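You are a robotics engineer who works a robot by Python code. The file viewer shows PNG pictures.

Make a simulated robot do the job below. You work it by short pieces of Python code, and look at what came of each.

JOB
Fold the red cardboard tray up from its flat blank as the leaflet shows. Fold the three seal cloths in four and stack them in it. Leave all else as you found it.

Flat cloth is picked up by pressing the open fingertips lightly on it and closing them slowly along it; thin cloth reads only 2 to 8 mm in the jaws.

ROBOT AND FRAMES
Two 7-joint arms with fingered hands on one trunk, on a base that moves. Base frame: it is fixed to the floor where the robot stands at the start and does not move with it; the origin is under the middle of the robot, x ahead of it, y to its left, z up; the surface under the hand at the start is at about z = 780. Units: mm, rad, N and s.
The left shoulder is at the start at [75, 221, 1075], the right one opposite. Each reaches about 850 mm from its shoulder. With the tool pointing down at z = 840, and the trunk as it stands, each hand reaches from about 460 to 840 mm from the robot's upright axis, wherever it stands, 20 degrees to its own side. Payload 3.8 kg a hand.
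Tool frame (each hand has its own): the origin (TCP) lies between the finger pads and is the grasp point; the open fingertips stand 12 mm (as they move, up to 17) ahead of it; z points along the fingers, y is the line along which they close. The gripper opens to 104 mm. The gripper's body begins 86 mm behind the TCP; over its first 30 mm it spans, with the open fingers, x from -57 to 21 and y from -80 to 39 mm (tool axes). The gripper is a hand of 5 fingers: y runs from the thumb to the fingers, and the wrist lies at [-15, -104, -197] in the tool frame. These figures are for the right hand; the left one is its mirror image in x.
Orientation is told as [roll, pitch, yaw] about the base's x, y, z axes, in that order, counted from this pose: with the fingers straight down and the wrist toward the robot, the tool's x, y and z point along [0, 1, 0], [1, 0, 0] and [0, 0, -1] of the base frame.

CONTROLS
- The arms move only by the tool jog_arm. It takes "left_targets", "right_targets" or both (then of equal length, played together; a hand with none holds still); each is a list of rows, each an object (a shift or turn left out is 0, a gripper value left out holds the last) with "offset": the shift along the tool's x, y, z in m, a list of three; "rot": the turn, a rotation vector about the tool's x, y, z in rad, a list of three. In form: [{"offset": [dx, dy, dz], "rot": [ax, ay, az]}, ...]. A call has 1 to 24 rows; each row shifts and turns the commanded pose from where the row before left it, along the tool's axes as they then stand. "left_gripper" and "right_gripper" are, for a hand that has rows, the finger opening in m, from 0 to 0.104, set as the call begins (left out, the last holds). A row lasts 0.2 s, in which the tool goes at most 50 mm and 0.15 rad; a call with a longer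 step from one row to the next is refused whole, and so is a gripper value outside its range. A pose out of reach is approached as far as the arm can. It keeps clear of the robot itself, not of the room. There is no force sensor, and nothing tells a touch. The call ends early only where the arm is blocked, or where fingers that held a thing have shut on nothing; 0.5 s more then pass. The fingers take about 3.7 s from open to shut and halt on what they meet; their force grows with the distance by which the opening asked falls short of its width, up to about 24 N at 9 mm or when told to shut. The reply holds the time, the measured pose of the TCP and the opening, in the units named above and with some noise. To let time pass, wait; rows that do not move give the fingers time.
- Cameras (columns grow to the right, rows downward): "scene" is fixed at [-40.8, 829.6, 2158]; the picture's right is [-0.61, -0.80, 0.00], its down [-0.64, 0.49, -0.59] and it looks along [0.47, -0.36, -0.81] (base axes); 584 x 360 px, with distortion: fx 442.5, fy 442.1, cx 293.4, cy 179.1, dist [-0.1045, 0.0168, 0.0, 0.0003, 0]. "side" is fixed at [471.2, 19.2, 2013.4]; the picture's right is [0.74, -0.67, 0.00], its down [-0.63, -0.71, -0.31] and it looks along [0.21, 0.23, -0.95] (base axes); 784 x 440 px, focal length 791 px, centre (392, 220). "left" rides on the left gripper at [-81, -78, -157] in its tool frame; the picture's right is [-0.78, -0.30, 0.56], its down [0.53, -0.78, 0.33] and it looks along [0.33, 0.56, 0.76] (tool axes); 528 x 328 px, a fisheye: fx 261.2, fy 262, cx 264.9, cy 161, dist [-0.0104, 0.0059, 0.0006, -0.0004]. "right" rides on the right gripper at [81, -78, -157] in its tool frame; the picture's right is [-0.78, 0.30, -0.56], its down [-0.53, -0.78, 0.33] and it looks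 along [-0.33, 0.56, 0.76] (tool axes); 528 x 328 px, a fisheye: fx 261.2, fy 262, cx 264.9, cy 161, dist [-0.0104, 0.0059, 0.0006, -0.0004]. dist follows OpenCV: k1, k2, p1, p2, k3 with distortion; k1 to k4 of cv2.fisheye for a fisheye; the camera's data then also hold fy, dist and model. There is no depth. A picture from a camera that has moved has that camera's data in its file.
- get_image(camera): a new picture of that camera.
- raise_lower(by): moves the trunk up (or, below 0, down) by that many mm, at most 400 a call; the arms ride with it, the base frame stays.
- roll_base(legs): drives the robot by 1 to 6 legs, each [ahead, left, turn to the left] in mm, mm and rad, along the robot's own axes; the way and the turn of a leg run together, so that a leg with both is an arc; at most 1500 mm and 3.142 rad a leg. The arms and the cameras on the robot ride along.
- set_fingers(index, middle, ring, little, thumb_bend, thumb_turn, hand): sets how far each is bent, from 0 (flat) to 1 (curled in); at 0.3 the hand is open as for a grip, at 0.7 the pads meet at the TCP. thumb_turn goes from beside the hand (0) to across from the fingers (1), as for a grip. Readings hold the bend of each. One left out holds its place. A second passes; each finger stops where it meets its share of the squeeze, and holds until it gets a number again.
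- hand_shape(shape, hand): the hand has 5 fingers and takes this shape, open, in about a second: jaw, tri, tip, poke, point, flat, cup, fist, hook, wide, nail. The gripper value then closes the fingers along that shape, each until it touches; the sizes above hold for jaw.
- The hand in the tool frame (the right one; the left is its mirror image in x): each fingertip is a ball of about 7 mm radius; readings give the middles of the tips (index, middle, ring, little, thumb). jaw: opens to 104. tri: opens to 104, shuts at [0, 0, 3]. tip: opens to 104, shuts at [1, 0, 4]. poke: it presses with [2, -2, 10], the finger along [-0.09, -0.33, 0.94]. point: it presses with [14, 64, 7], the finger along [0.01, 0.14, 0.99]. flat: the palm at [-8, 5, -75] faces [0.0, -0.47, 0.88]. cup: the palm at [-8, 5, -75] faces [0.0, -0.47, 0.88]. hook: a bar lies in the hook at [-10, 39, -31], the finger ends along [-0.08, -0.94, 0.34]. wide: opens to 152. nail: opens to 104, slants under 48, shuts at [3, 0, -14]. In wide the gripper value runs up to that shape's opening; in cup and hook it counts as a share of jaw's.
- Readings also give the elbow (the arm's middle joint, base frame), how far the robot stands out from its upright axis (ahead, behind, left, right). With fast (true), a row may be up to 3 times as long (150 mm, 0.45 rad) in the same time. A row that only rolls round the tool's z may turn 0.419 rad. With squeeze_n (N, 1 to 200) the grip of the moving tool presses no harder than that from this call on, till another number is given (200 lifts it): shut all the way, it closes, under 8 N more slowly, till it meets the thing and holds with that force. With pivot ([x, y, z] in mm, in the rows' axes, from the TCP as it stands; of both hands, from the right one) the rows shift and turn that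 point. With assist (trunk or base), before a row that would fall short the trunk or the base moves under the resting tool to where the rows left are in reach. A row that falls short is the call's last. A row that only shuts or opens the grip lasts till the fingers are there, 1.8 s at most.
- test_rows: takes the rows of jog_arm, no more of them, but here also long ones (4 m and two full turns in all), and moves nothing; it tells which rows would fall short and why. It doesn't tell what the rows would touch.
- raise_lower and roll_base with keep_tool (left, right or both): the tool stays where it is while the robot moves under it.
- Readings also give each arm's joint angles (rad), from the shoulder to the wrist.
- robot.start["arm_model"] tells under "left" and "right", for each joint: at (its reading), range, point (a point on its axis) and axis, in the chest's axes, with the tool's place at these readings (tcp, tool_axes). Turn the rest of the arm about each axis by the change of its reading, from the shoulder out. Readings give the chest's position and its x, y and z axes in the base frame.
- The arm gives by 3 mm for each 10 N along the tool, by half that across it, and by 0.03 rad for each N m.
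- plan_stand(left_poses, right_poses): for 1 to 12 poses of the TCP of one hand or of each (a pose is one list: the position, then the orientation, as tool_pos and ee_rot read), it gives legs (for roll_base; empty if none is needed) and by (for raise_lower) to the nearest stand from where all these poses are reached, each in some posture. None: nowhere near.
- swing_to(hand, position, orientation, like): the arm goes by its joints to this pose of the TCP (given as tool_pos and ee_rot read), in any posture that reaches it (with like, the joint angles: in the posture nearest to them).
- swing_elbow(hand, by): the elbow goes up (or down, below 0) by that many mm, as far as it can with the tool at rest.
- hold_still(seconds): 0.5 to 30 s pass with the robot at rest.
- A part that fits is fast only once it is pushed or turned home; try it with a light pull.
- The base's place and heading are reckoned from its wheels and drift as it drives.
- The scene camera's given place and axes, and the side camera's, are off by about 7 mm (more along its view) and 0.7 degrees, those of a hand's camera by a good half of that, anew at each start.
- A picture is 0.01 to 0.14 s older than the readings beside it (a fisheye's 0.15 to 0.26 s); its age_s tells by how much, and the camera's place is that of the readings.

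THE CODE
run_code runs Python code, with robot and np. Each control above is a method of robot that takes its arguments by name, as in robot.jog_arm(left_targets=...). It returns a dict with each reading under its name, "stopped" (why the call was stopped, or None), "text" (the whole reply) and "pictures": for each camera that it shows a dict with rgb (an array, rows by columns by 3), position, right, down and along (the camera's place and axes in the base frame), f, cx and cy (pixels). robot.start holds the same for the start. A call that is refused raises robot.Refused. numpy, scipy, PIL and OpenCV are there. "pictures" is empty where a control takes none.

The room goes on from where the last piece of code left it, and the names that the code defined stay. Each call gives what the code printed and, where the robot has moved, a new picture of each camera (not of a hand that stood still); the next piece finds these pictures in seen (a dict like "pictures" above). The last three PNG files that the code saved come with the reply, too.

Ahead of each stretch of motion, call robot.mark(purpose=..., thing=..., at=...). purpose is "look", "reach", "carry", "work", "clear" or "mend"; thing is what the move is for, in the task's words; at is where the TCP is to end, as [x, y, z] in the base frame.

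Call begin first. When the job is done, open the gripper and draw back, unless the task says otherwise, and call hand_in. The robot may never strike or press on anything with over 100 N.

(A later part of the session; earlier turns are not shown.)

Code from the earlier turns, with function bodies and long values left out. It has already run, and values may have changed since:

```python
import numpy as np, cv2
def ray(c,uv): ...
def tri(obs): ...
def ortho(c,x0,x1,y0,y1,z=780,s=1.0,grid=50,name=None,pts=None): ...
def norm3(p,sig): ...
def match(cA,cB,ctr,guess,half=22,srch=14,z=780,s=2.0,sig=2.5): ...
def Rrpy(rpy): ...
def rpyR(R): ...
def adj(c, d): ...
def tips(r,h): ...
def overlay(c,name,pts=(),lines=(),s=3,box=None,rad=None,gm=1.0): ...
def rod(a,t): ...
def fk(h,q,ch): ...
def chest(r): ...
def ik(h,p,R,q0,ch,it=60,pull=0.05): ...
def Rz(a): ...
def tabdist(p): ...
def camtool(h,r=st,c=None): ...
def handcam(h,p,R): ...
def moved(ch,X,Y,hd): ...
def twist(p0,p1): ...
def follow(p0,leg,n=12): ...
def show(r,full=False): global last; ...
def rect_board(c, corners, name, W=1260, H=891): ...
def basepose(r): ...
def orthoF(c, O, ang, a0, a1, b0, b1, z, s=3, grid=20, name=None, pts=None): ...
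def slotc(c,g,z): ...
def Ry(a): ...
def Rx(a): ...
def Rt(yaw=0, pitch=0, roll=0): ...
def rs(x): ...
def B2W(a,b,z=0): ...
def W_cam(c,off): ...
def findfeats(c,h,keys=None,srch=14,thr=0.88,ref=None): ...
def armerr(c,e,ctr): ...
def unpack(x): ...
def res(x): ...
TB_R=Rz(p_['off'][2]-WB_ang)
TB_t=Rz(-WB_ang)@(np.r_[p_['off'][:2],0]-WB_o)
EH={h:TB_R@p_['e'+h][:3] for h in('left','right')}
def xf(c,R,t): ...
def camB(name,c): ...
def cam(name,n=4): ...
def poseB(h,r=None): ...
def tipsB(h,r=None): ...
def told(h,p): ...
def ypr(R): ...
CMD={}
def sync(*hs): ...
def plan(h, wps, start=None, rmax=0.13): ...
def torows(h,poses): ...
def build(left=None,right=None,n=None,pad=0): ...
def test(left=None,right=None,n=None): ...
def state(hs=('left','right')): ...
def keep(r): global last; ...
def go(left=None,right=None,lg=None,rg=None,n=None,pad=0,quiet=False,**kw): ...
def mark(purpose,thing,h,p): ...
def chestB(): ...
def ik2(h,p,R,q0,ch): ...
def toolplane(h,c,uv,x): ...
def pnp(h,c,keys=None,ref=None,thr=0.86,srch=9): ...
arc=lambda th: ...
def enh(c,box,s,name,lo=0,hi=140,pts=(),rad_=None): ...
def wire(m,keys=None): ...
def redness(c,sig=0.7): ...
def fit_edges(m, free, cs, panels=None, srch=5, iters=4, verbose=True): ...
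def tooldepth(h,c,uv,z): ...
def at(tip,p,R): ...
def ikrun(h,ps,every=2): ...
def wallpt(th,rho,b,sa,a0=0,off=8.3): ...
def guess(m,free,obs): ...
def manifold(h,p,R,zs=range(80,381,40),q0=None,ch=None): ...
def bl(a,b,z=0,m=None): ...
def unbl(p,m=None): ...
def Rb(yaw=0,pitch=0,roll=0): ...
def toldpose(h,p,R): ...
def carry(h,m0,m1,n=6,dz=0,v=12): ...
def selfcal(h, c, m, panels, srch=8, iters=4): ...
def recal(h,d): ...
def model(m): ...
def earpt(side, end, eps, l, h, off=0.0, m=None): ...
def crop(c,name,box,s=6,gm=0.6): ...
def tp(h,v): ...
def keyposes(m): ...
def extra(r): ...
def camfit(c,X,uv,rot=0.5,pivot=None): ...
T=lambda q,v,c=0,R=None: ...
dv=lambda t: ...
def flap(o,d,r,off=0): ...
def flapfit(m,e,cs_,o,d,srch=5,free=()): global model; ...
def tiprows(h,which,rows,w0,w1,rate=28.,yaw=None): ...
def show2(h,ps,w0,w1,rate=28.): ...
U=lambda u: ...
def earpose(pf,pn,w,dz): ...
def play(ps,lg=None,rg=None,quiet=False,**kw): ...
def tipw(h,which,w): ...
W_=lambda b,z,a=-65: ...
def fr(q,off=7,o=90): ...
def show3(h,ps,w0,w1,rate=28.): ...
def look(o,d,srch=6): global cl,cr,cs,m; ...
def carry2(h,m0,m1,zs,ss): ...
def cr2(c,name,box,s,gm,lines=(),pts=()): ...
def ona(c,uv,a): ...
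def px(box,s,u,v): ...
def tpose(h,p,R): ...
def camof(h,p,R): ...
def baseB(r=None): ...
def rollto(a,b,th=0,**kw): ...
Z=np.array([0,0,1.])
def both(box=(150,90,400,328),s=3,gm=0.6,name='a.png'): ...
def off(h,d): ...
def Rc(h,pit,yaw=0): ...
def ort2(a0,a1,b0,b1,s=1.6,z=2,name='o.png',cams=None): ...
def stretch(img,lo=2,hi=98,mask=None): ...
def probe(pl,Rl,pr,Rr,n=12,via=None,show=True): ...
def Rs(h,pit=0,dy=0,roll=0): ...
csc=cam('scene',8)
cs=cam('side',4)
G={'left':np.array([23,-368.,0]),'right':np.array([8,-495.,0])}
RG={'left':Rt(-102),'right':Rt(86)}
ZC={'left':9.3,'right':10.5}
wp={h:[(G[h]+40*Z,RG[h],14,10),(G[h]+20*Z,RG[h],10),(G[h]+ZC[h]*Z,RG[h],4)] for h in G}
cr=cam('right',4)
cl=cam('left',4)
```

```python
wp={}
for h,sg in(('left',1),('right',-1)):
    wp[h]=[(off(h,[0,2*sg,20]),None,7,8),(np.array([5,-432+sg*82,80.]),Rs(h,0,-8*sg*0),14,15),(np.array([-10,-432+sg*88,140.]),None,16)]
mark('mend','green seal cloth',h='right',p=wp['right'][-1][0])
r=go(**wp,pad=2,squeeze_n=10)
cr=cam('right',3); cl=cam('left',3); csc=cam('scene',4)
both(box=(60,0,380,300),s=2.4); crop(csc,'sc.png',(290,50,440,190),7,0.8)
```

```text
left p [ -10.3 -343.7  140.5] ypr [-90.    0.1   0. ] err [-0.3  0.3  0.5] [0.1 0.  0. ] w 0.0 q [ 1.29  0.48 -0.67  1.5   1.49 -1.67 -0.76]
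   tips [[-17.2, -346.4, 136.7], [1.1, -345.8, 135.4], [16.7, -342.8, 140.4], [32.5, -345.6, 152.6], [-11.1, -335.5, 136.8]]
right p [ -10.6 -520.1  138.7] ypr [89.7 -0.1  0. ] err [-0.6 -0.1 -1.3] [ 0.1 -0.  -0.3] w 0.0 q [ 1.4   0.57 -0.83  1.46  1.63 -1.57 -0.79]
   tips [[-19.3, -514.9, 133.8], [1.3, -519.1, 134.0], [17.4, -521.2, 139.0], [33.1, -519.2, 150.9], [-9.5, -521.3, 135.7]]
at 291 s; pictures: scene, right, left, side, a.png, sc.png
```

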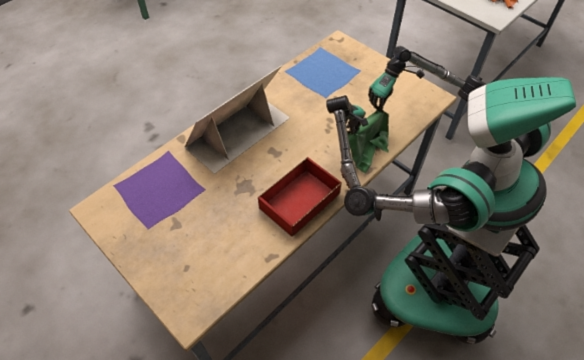

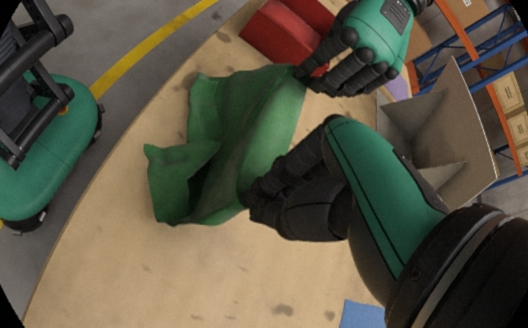

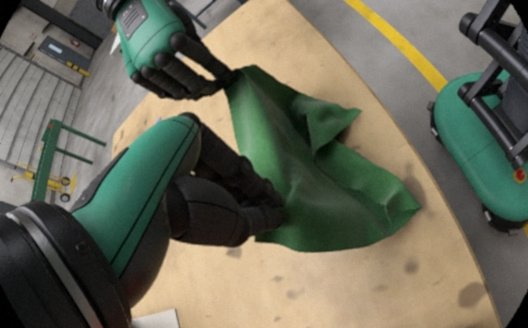

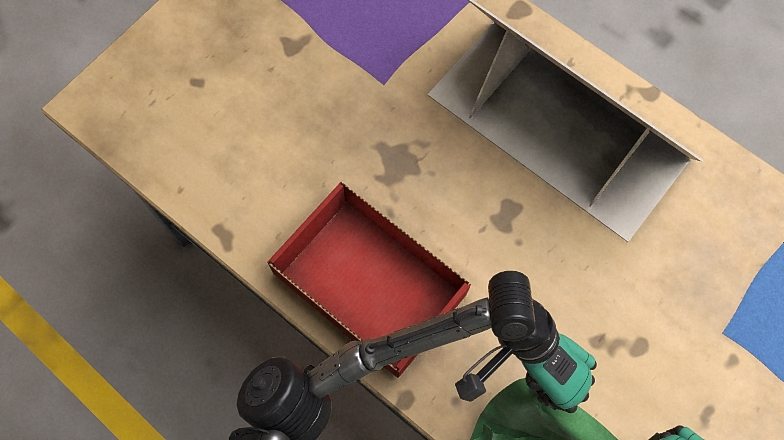

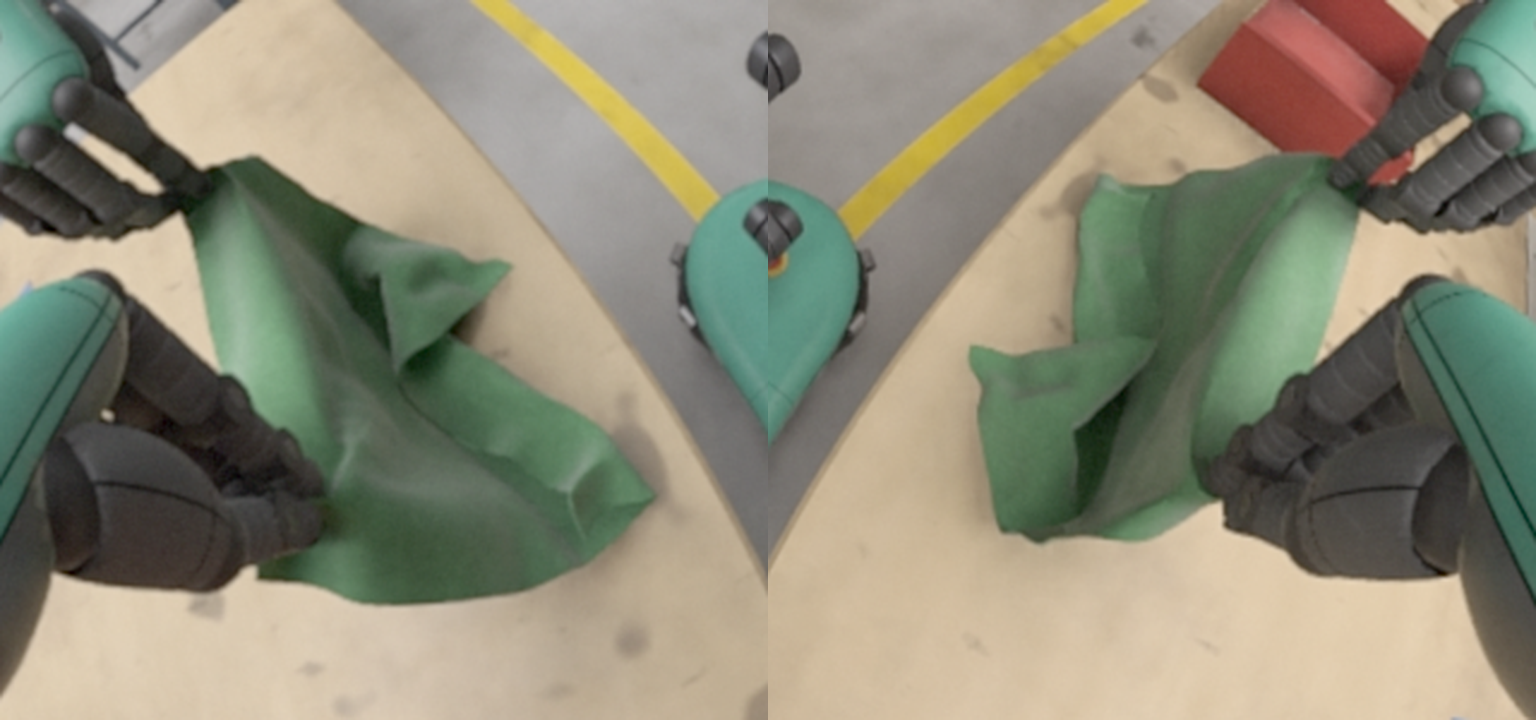

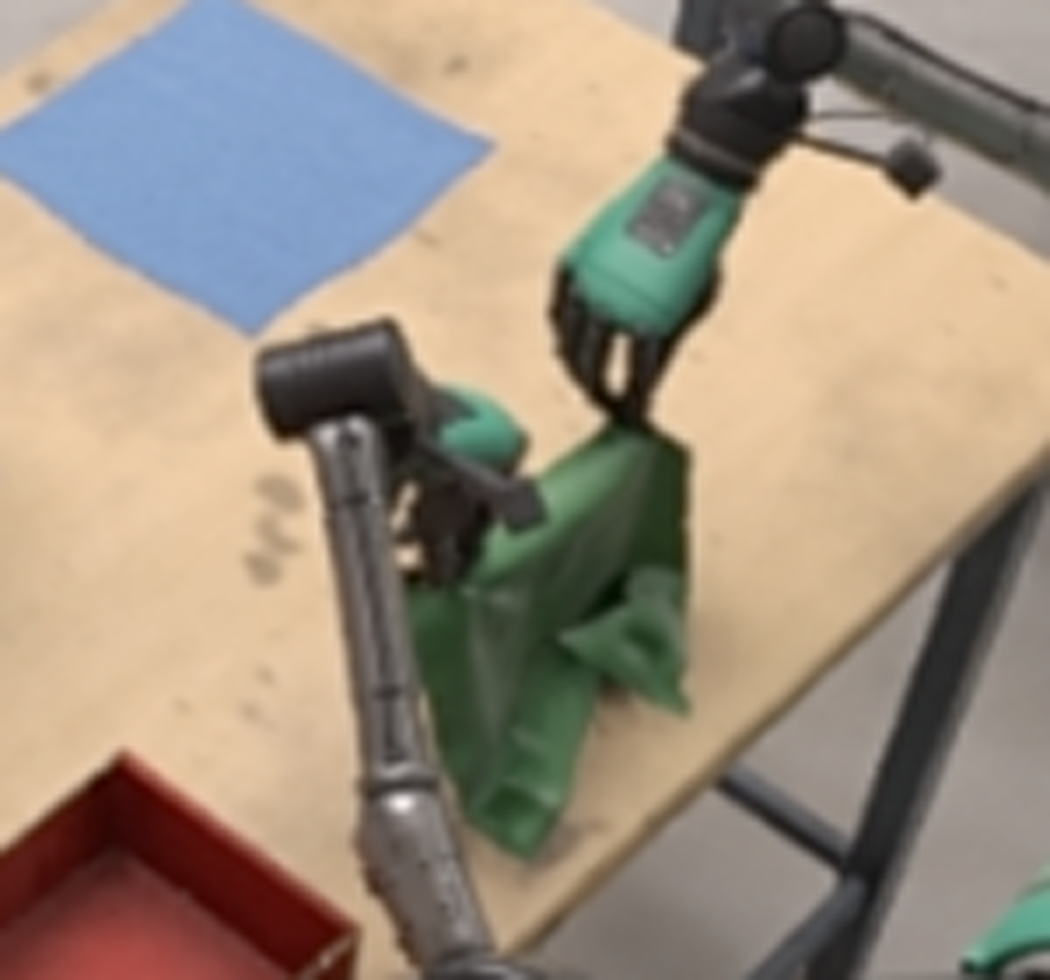

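```python
wp={}
for h,sg in(('left',1),('right',-1)):
    wp[h]=[(np.array([-30,-432+sg*90,220.]),Rs(h,-12),20,20),(np.array([-45,-432+sg*91,292.]),Rs(h,-22),18)]
test(**wp)
mark('mend','green seal cloth',h='right',p=wp['right'][-1][0])
r=go(**wp,pad=4,squeeze_n=6)
cr=cam('right',3); cl=cam('left',3); csc=cam('scene',4)
both(box=(60,0,380,328),s=2.4); crop(csc,'sc.png',(310,50,460,190),7,0.8)
```

```text
9 rows: every row is in reach
left fingertips at the last pose, as now bent (base frame): [[696.0, -62.0, 1069.0], [713.0, -58.0, 1067.0], [728.0, -52.0, 1071.0], [744.0, -47.0, 1083.0], [701.0, -51.0, 1065.0]]
right fingertips at the last pose, as now bent (base frame): [[732.0, -224.0, 1071.0], [752.0, -224.0, 1069.0], [769.0, -225.0, 1073.0], [784.0, -225.0, 1085.0], [742.0, -229.0, 1070.0]]
left p [ -45.5 -340.   292.5] ypr [-90.  -21.8   0. ] err [-0.5  1.   0.5] [ 0.2 -0.  -0. ] w 0.0 q [ 1.34  0.51 -0.4   1.58  1.79 -1.66 -0.61]
   tips [[-52.4, -343.9, 290.0], [-33.8, -343.2, 289.5], [-18.5, -339.2, 292.1], [-2.7, -337.3, 304.4], [-45.4, -333.7, 285.4]]
right p [ -45.6 -523.3  290.9] ypr [ 90.1 -22.    0. ] err [-0.6 -0.3 -1.1] [0.  0.  0.1] w 0.0 q [ 1.43  0.63 -0.57  1.53  1.93 -1.56 -0.68]
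   tips [[-52.4, -520.4, 288.6], [-34.5, -519.2, 288.5], [-17.4, -520.0, 291.4], [-2.8, -523.4, 304.4], [-44.2, -527.6, 286.9]]
at 297 s; pictures: scene, right, left, side, a.png, sc.png
```

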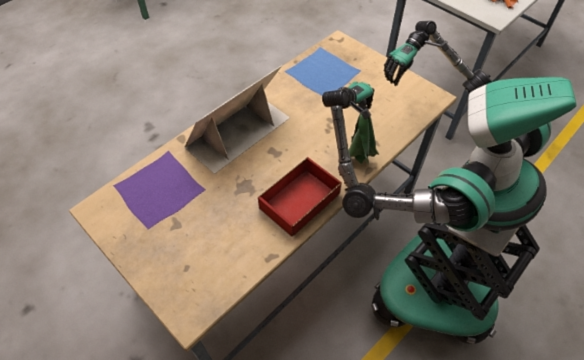

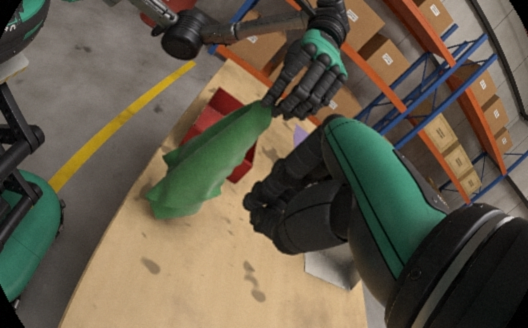

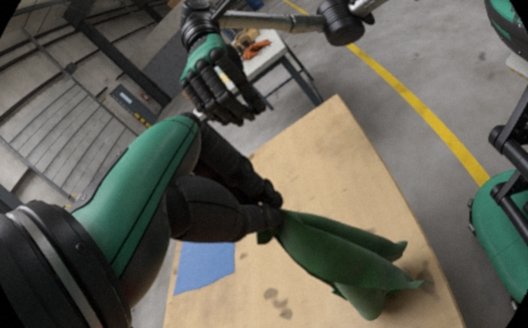

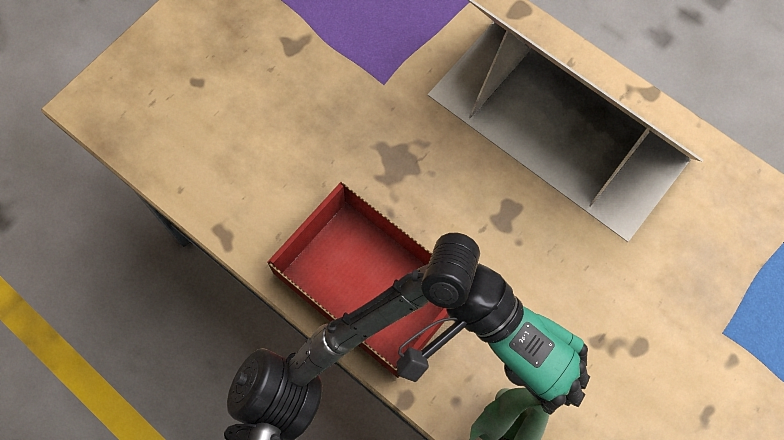

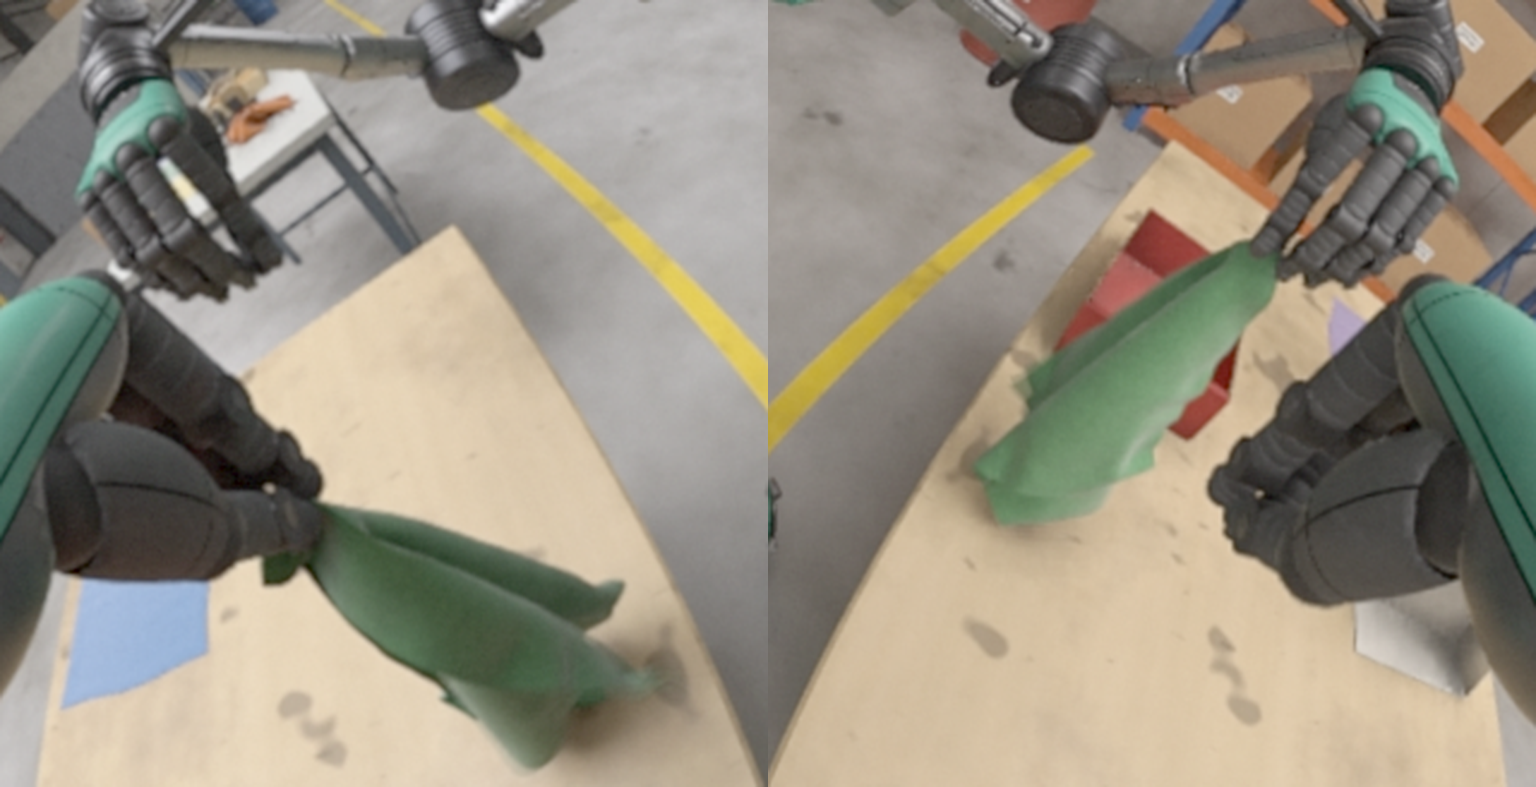

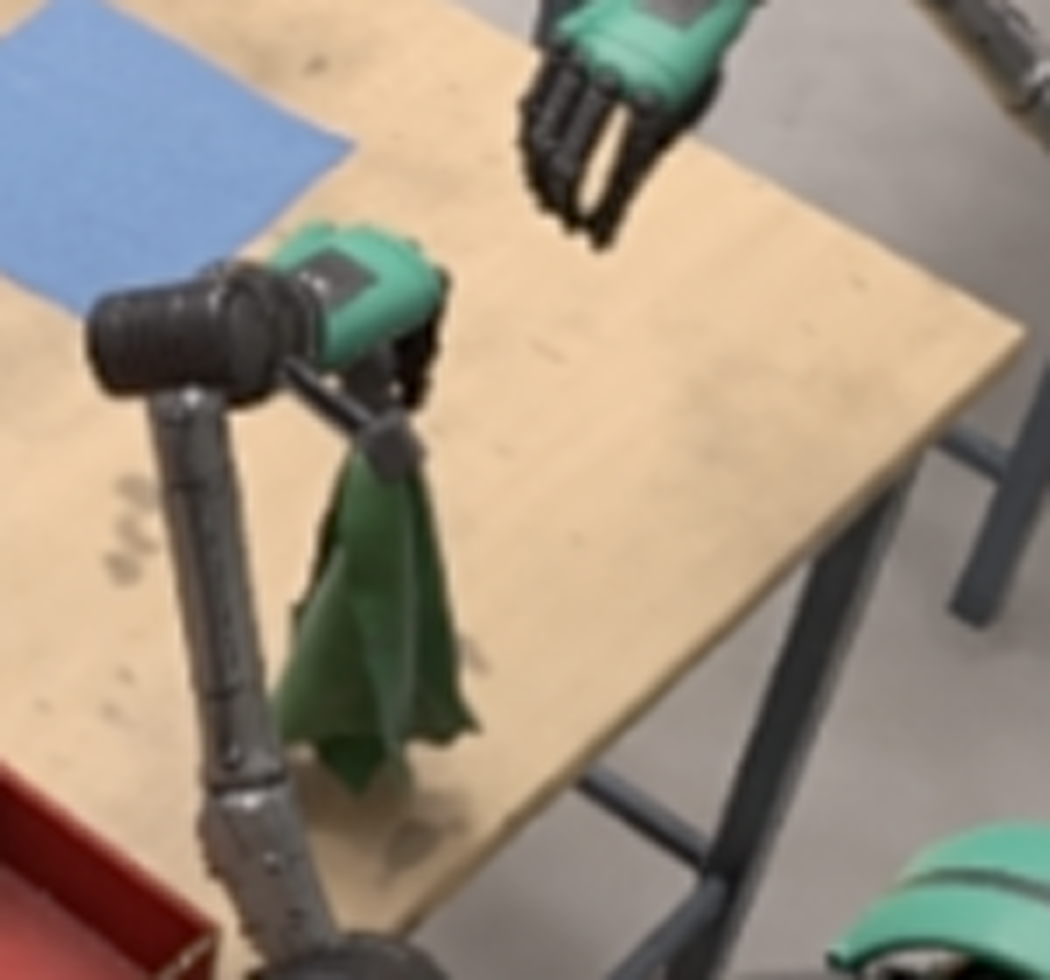

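```python
cr=cam('right',12); cl=cam('left',12); csc=cam('scene',12); cs=cam('side',6)
crop(cr,'r.png',(130,85,290,235),6.5,0.6); crop(cl,'l.png',(245,185,440,328),6,0.5); crop(csc,'sc.png',(335,95,395,175),12,0.6)
```

```text
at 298 s; pictures: r.png, l.png, sc.png
```

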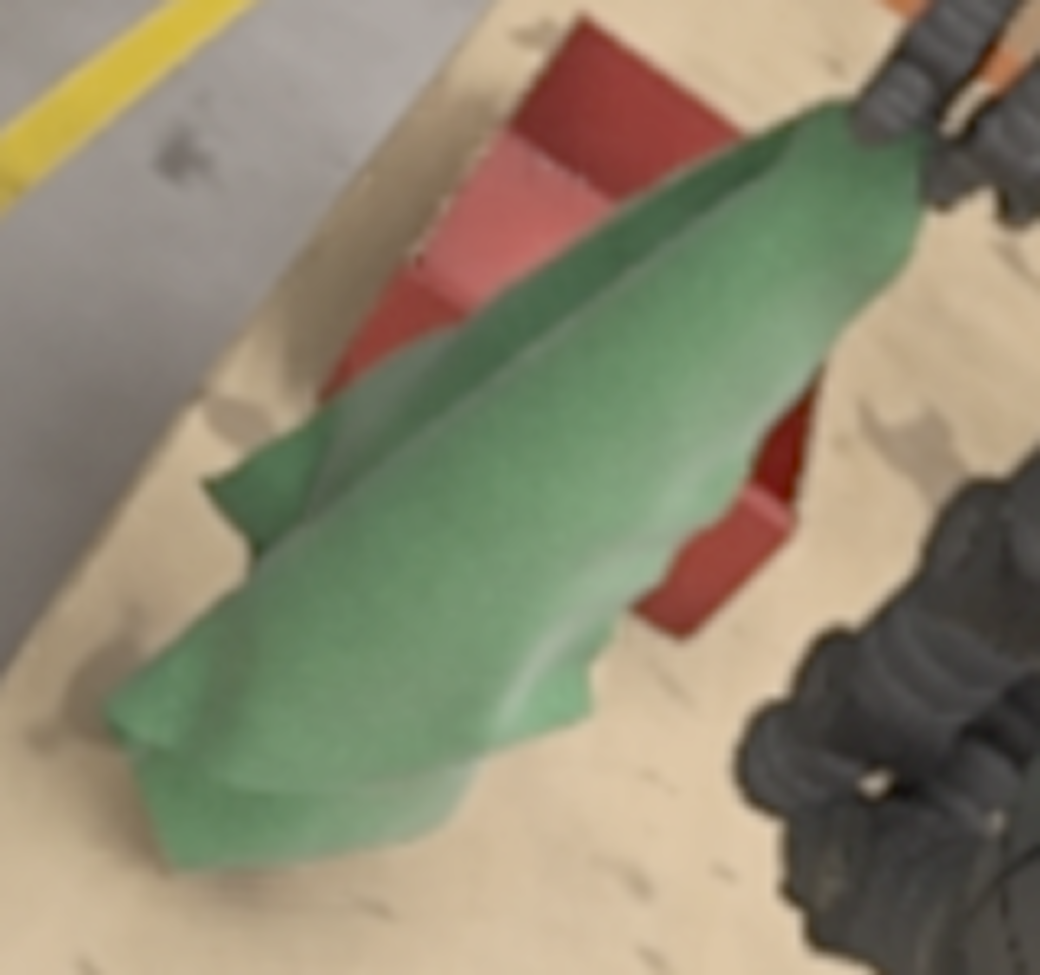

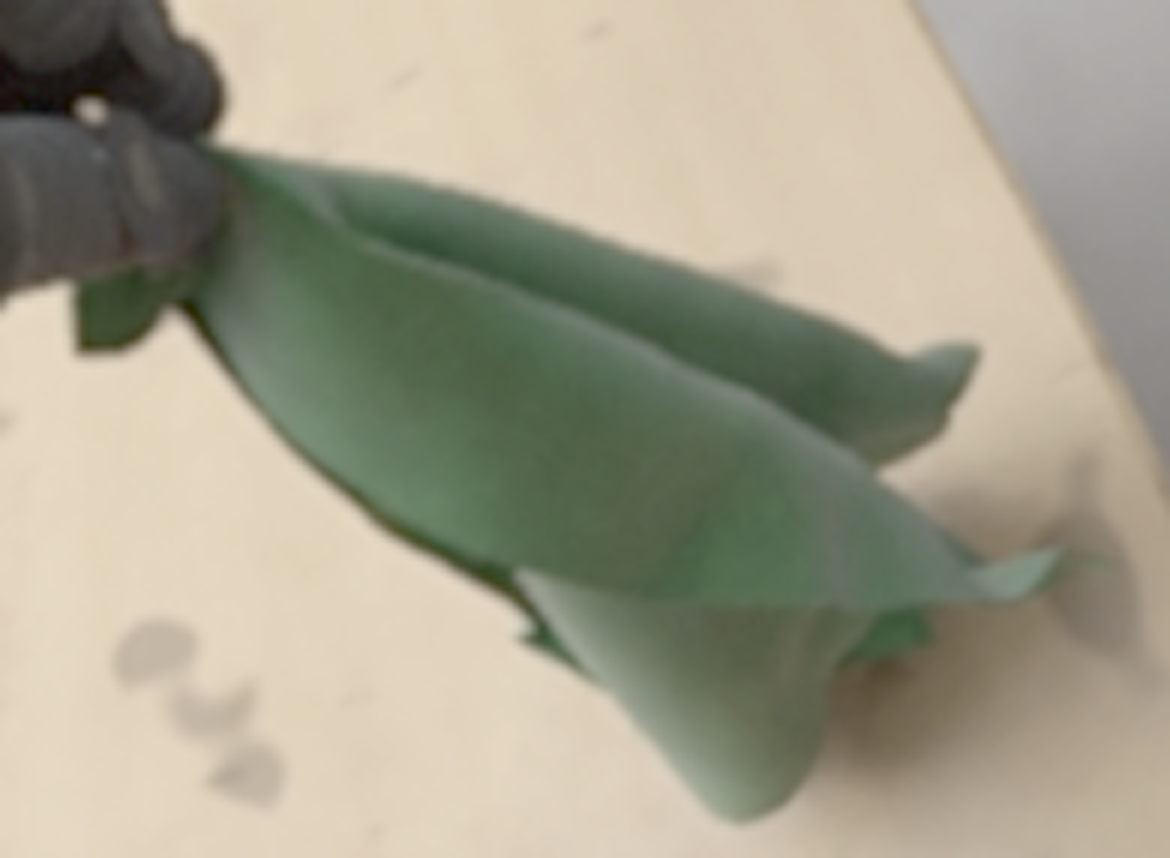

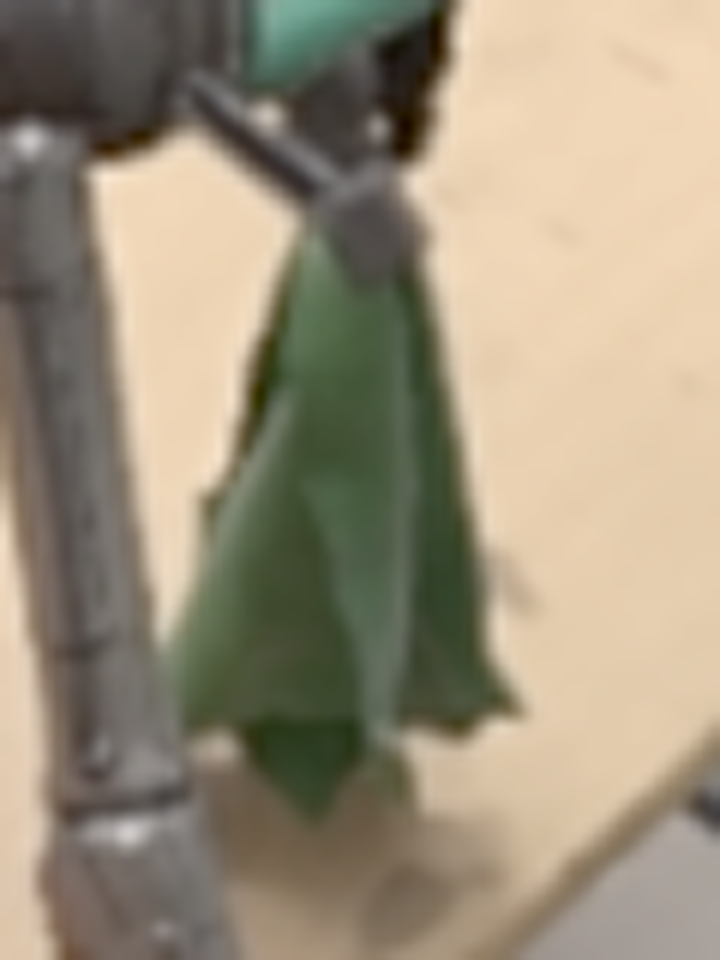

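```python
R_=lambda u,v:px((130,85),6.5,u,v); L_=lambda u,v:px((245,185),6,u,v); S_=lambda u,v:px((335,95),12,u,v)
hp=poseB('left')[0]
for nm,ob in dict(A=[(cr,R_(105,715)),(cl,L_(978,350))],A2=[(cr,R_(105,715)),(csc,S_(522,712))],B=[(cr,R_(205,483)),(cl,L_(1060,552))],C=[(cr,R_(592,712)),(cl,L_(520,635))],C2=[(cr,R_(592,712)),(csc,S_(200,497))],D=[(cr,R_(175,868)),(cl,L_(930,645))],D2=[(cr,R_(175,868)),(csc,S_(315,822))],D3=[(cl,L_(930,645)),(csc,S_(315,822))],E=[(cl,L_(740,820)),(csc,S_(175,720))]).items():
    X,e=tri(ob); print(nm,np.round(X),np.round(e,1),'dist',round(np.linalg.norm(X-hp)))
```

```text
A [-117. -382.   52.] [0.3 0.4] dist 254
A2 [-117. -386.   57.] [0.1 0. ] dist 251
B [-121. -317.   79.] [3.  4.4] dist 227
C [  -8. -343.  109.] [0.7 1. ] dist 187
C2 [  -9. -345.  111.] [0.1 0. ] dist 185
D [ -70. -349.  -40.] [1.5 1.9] dist 334
D2 [ -70. -360.  -22.] [2.4 1.2] dist 316
D3 [ -75. -336.    8.] [2.  0.8] dist 286
E [ -35. -299.   64.] [4.9 1.7] dist 233
at 298 s; pictures: none, as the robot has not moved
```

```python
q0=np.array(last['right_joint angles'])
for yaw,pit,rol in[(90,0,35),(90,-15,30),(80,-15,30),(90,-25,35),(100,-20,25)]:
    q=q0
    R=Rt(yaw,pit,rol)
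    for p in([20,-420,220],[30,-350,140],[-21,-350,122]): q,e,mg,pts=ik2('right',np.array(p,float)-EH['right'],R,q,chestB())
    print(yaw,pit,rol,np.round(q,2),round(e,1),round(mg,2),'cam',np.round(camof('right',np.array([-21,-350,122.]),R)),'wrist',np.round(pts[5]),'elbow',np.round(pts[3]))
print(np.round(camof('left',*poseB('left'))),np.round(fk('left',last['left_joint angles'],chestB())[2]))
```

```text
90 0 35 [ 1.74 -0.21 -1.27  0.21  2.1  -1.74 -0.87] 7.6 0.16 cam [   3. -428.  297.] wrist [ 100. -458.  280.] elbow [-212. -563.  288.]
90 -15 30 [ 1.58  0.02 -1.09  0.62  2.08 -1.58 -0.89] 0.0 0.41 cam [ -13. -471.  272.] wrist [  95. -493.  257.] elbow [-203. -633.  245.]
80 -15 30 [ 1.45  0.17 -0.99  0.95  1.96 -1.41 -0.65] 0.0 0.56 cam [ -34. -471.  272.] wrist [  68. -510.  257.] elbow [-212. -678.  213.]
90 -25 35 [ 1.57 -0.09 -0.96  0.34  2.13 -1.7  -1.06] 0.3 0.29 cam [   3. -495.  248.] wrist [ 108. -509.  221.] elbow [-207. -602.  247.]
100 -20 25 [ 1.64 -0.1  -1.11  0.35  2.14 -1.71 -1.17] 0.3 0.29 cam [  -5. -483.  261.] wrist [ 106. -488.  253.] elbow [-205. -596.  264.]
[-126. -209.  409.] [[-491. -278.  297.]
 [-490. -209.  297.]
 [-422. -166.  263.]
 [-245.  -77.  205.]
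 [-162.  -99.  272.]
 [ -35. -176.  439.]
 [ -35. -223.  410.]]
at 298 s; pictures: none, as the robot has not moved
```

```python
RA=Rt(82,-14,30)
wp={'right':[(np.array([25,-450,190.]),RA,24,40),(np.array([24,-354,140.]),RA,18)]}
test(**wp)
mark('mend','green seal cloth',h='right',p=[-21,-350,122])
r=go(**wp,rg=36,pad=2)
cr=cam('right',8); cl=cam('left',8); csc=cam('scene',8)
overlay(cr,'r.png',pts=[[-8,-344,110],[-21,-350,122]],s=4.5,box=(120,60,350,290),gm=0.6); overlay(cl,'l.png',pts=[[-8,-344,110],[-21,-350,122]],s=5,box=(225,165,440,328),gm=0.5); overlay(csc,'sc.png',pts=[[-8,-344,110]],s=10,box=(315,85,415,175),gm=0.6)
```

```text
12 rows: right hand would fall short: row 12 (row 12: the arm is stretched; short by 15.0 mm and 0.0 rad; the last pose is in reach with the trunk moved by -50.0 mm; with assist the robot looks for a place from which the rows are in reach)
right fingertips at the last pose, as now bent (base frame): [[771.0, -49.0, 922.0], [787.0, -45.0, 914.0], [803.0, -43.0, 908.0], [822.0, -41.0, 912.0], [781.0, -55.0, 918.0]]
note None ['right hand out of reach, approached as far as the arm can: row 12 (row 12: the arm is stretched; short by 15.0 mm and 0.0 rad)']
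right p [  23.3 -368.   145.9] ypr [ 82.  -14.2  30. ] err [ -0.7 -14.    5.9] [ 0.2 -0.1 -0. ] w 37.4 q [ 1.71 -0.1  -1.    0.26  2.01 -1.63 -0.94]
   tips [[19.9, -343.1, 151.5], [34.6, -342.7, 143.1], [51.6, -343.4, 139.0], [69.3, -346.3, 142.1], [18.1, -393.0, 137.0]]
at 301 s; pictures: scene, right, side, r.png, l.png, sc.png
```

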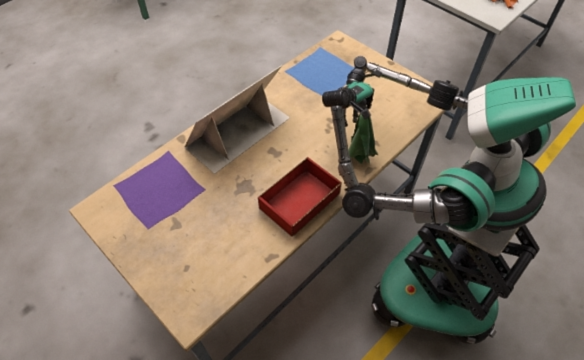

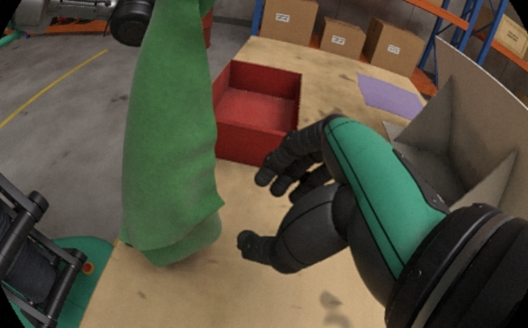

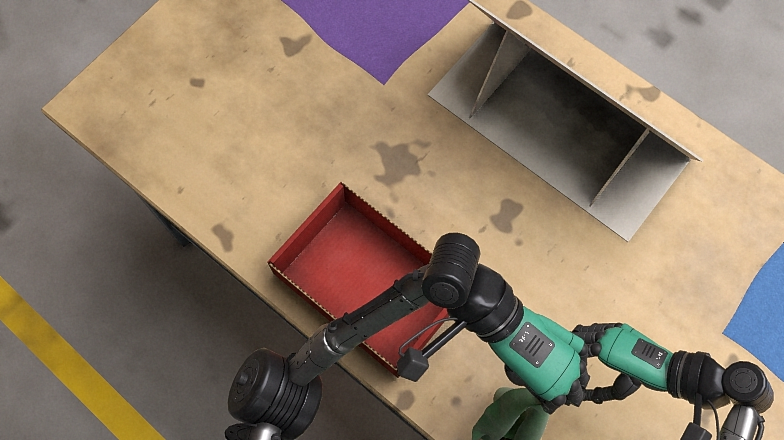

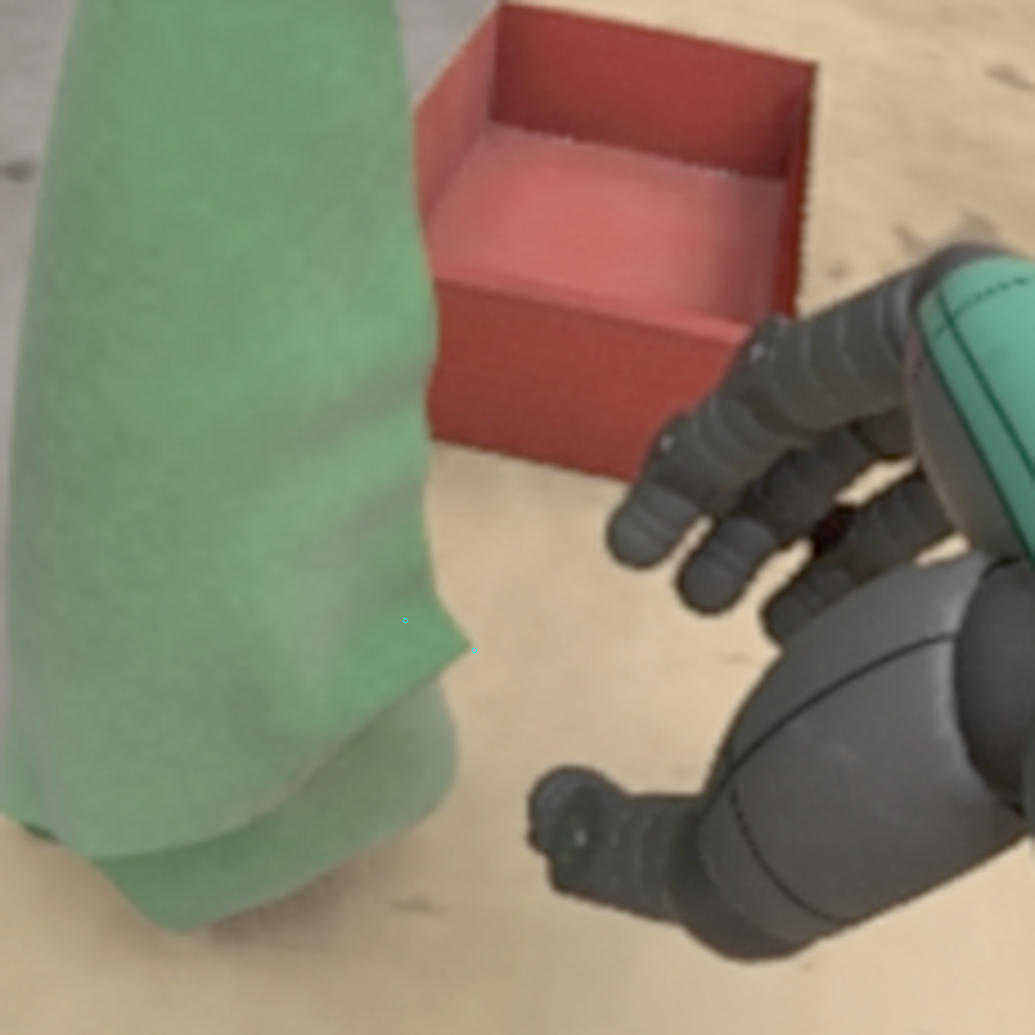

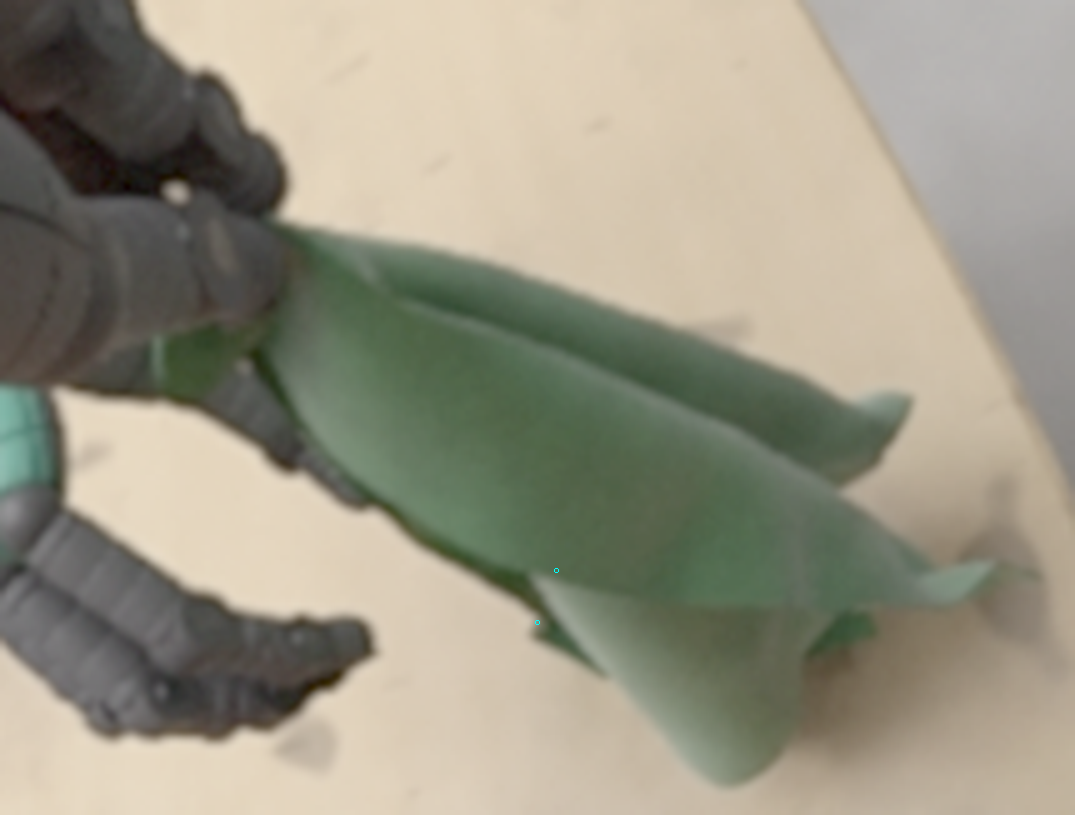

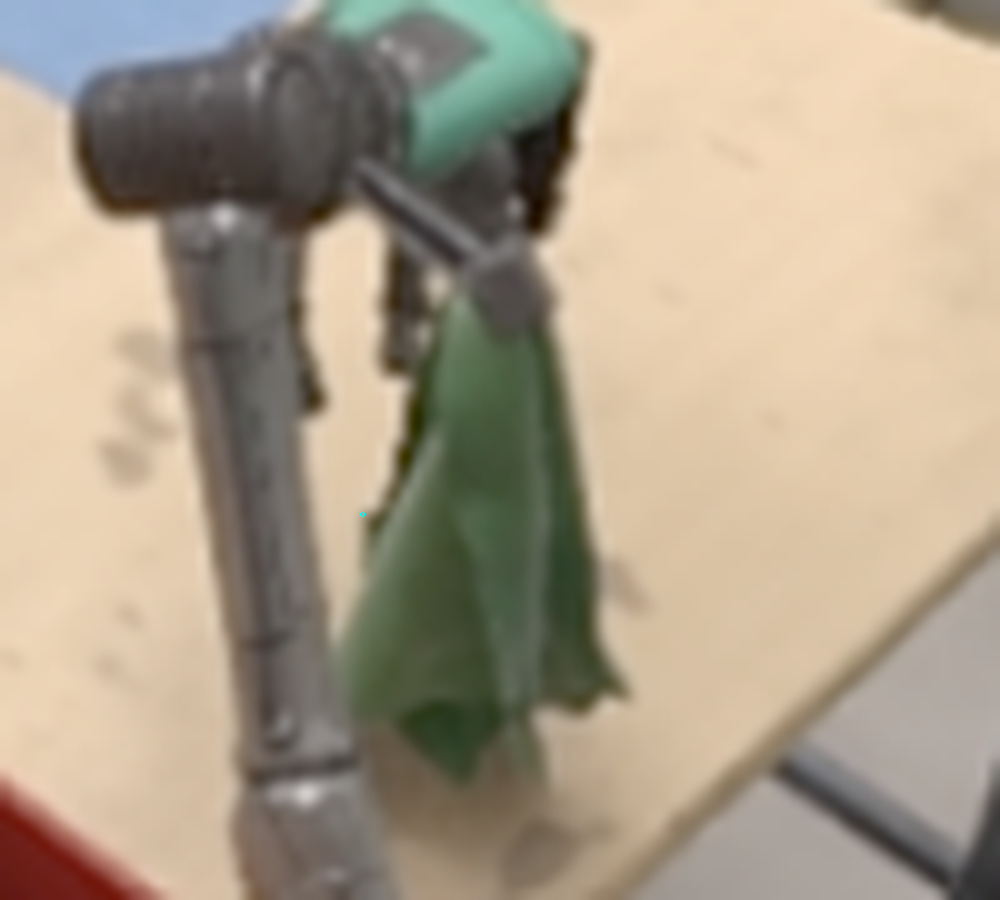

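```python
def aim(h):
    r=robot.test_rows(**{h+'_targets':[dict(offset=[0,0,0],rot=[0,0,0])]}); import re,ast
    t=np.array(ast.literal_eval(re.search(r'\[\[.*\]\]',r['text']).group(0))); d=(t@TB_R.T+TB_t+EH[h]-tipsB(h)).mean(0); return d,r['text'].split('\n')[0]
print(aim('right'),aim('left'))
```

```text
(array([-0.62353746,  1.24087548, -0.09332588]), 'every row is in reach') (array([-0.28167225,  0.16208707, -0.77689063]), 'every row is in reach')
at 301 s; pictures: scene, side
```

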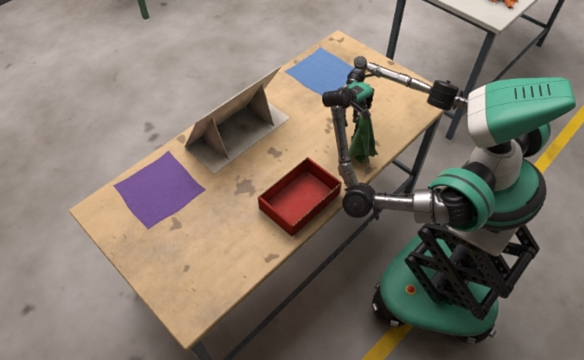

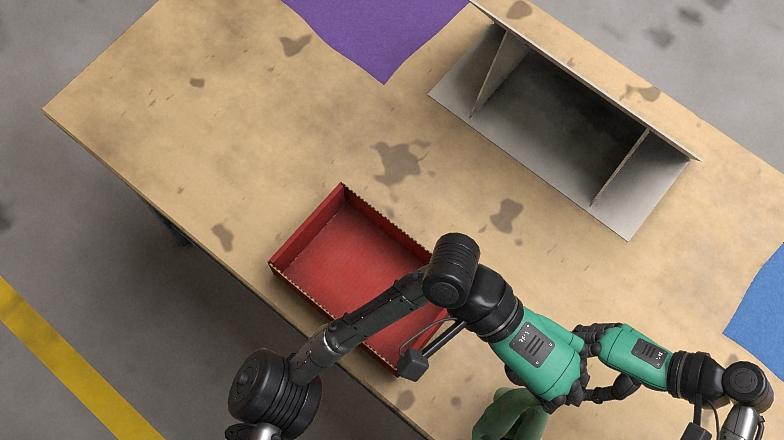

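```python
sync('right'); CMD['right']=(CMD['right'][0],RA)
wp={'right':[(np.array([6,-357,126.]),RA,10,8),(np.array([-22,-351,118.]),RA,7)]}
test(**wp)
r=go(**wp,pad=2)
cr=cam('right',6); cl=cam('left',6)
overlay(cr,'r.png',s=5,box=(150,100,350,290),gm=0.6); overlay(cl,'l.png',s=5,box=(225,165,440,328),gm=0.5)
```

```text
8 rows: every row is in reach
right fingertips at the last pose, as now bent (base frame): [[725.0, -31.0, 905.0], [740.0, -28.0, 897.0], [756.0, -25.0, 893.0], [775.0, -24.0, 896.0], [732.0, -79.0, 891.0]]
right p [ -22.4 -350.6  117. ] ypr [ 82.  -14.   29.8] err [-0.4  0.4 -1. ] [-0.  -0.2 -0.1] w 37.4 q [ 1.47  0.15 -1.01  0.91  1.97 -1.44 -0.68]
   tips [[-25.8, -325.7, 122.4], [-11.1, -325.3, 114.1], [5.8, -326.1, 110.0], [23.6, -329.0, 113.2], [-27.6, -375.6, 108.2]]
at 304 s; pictures: scene, right, side, r.png, l.png
```

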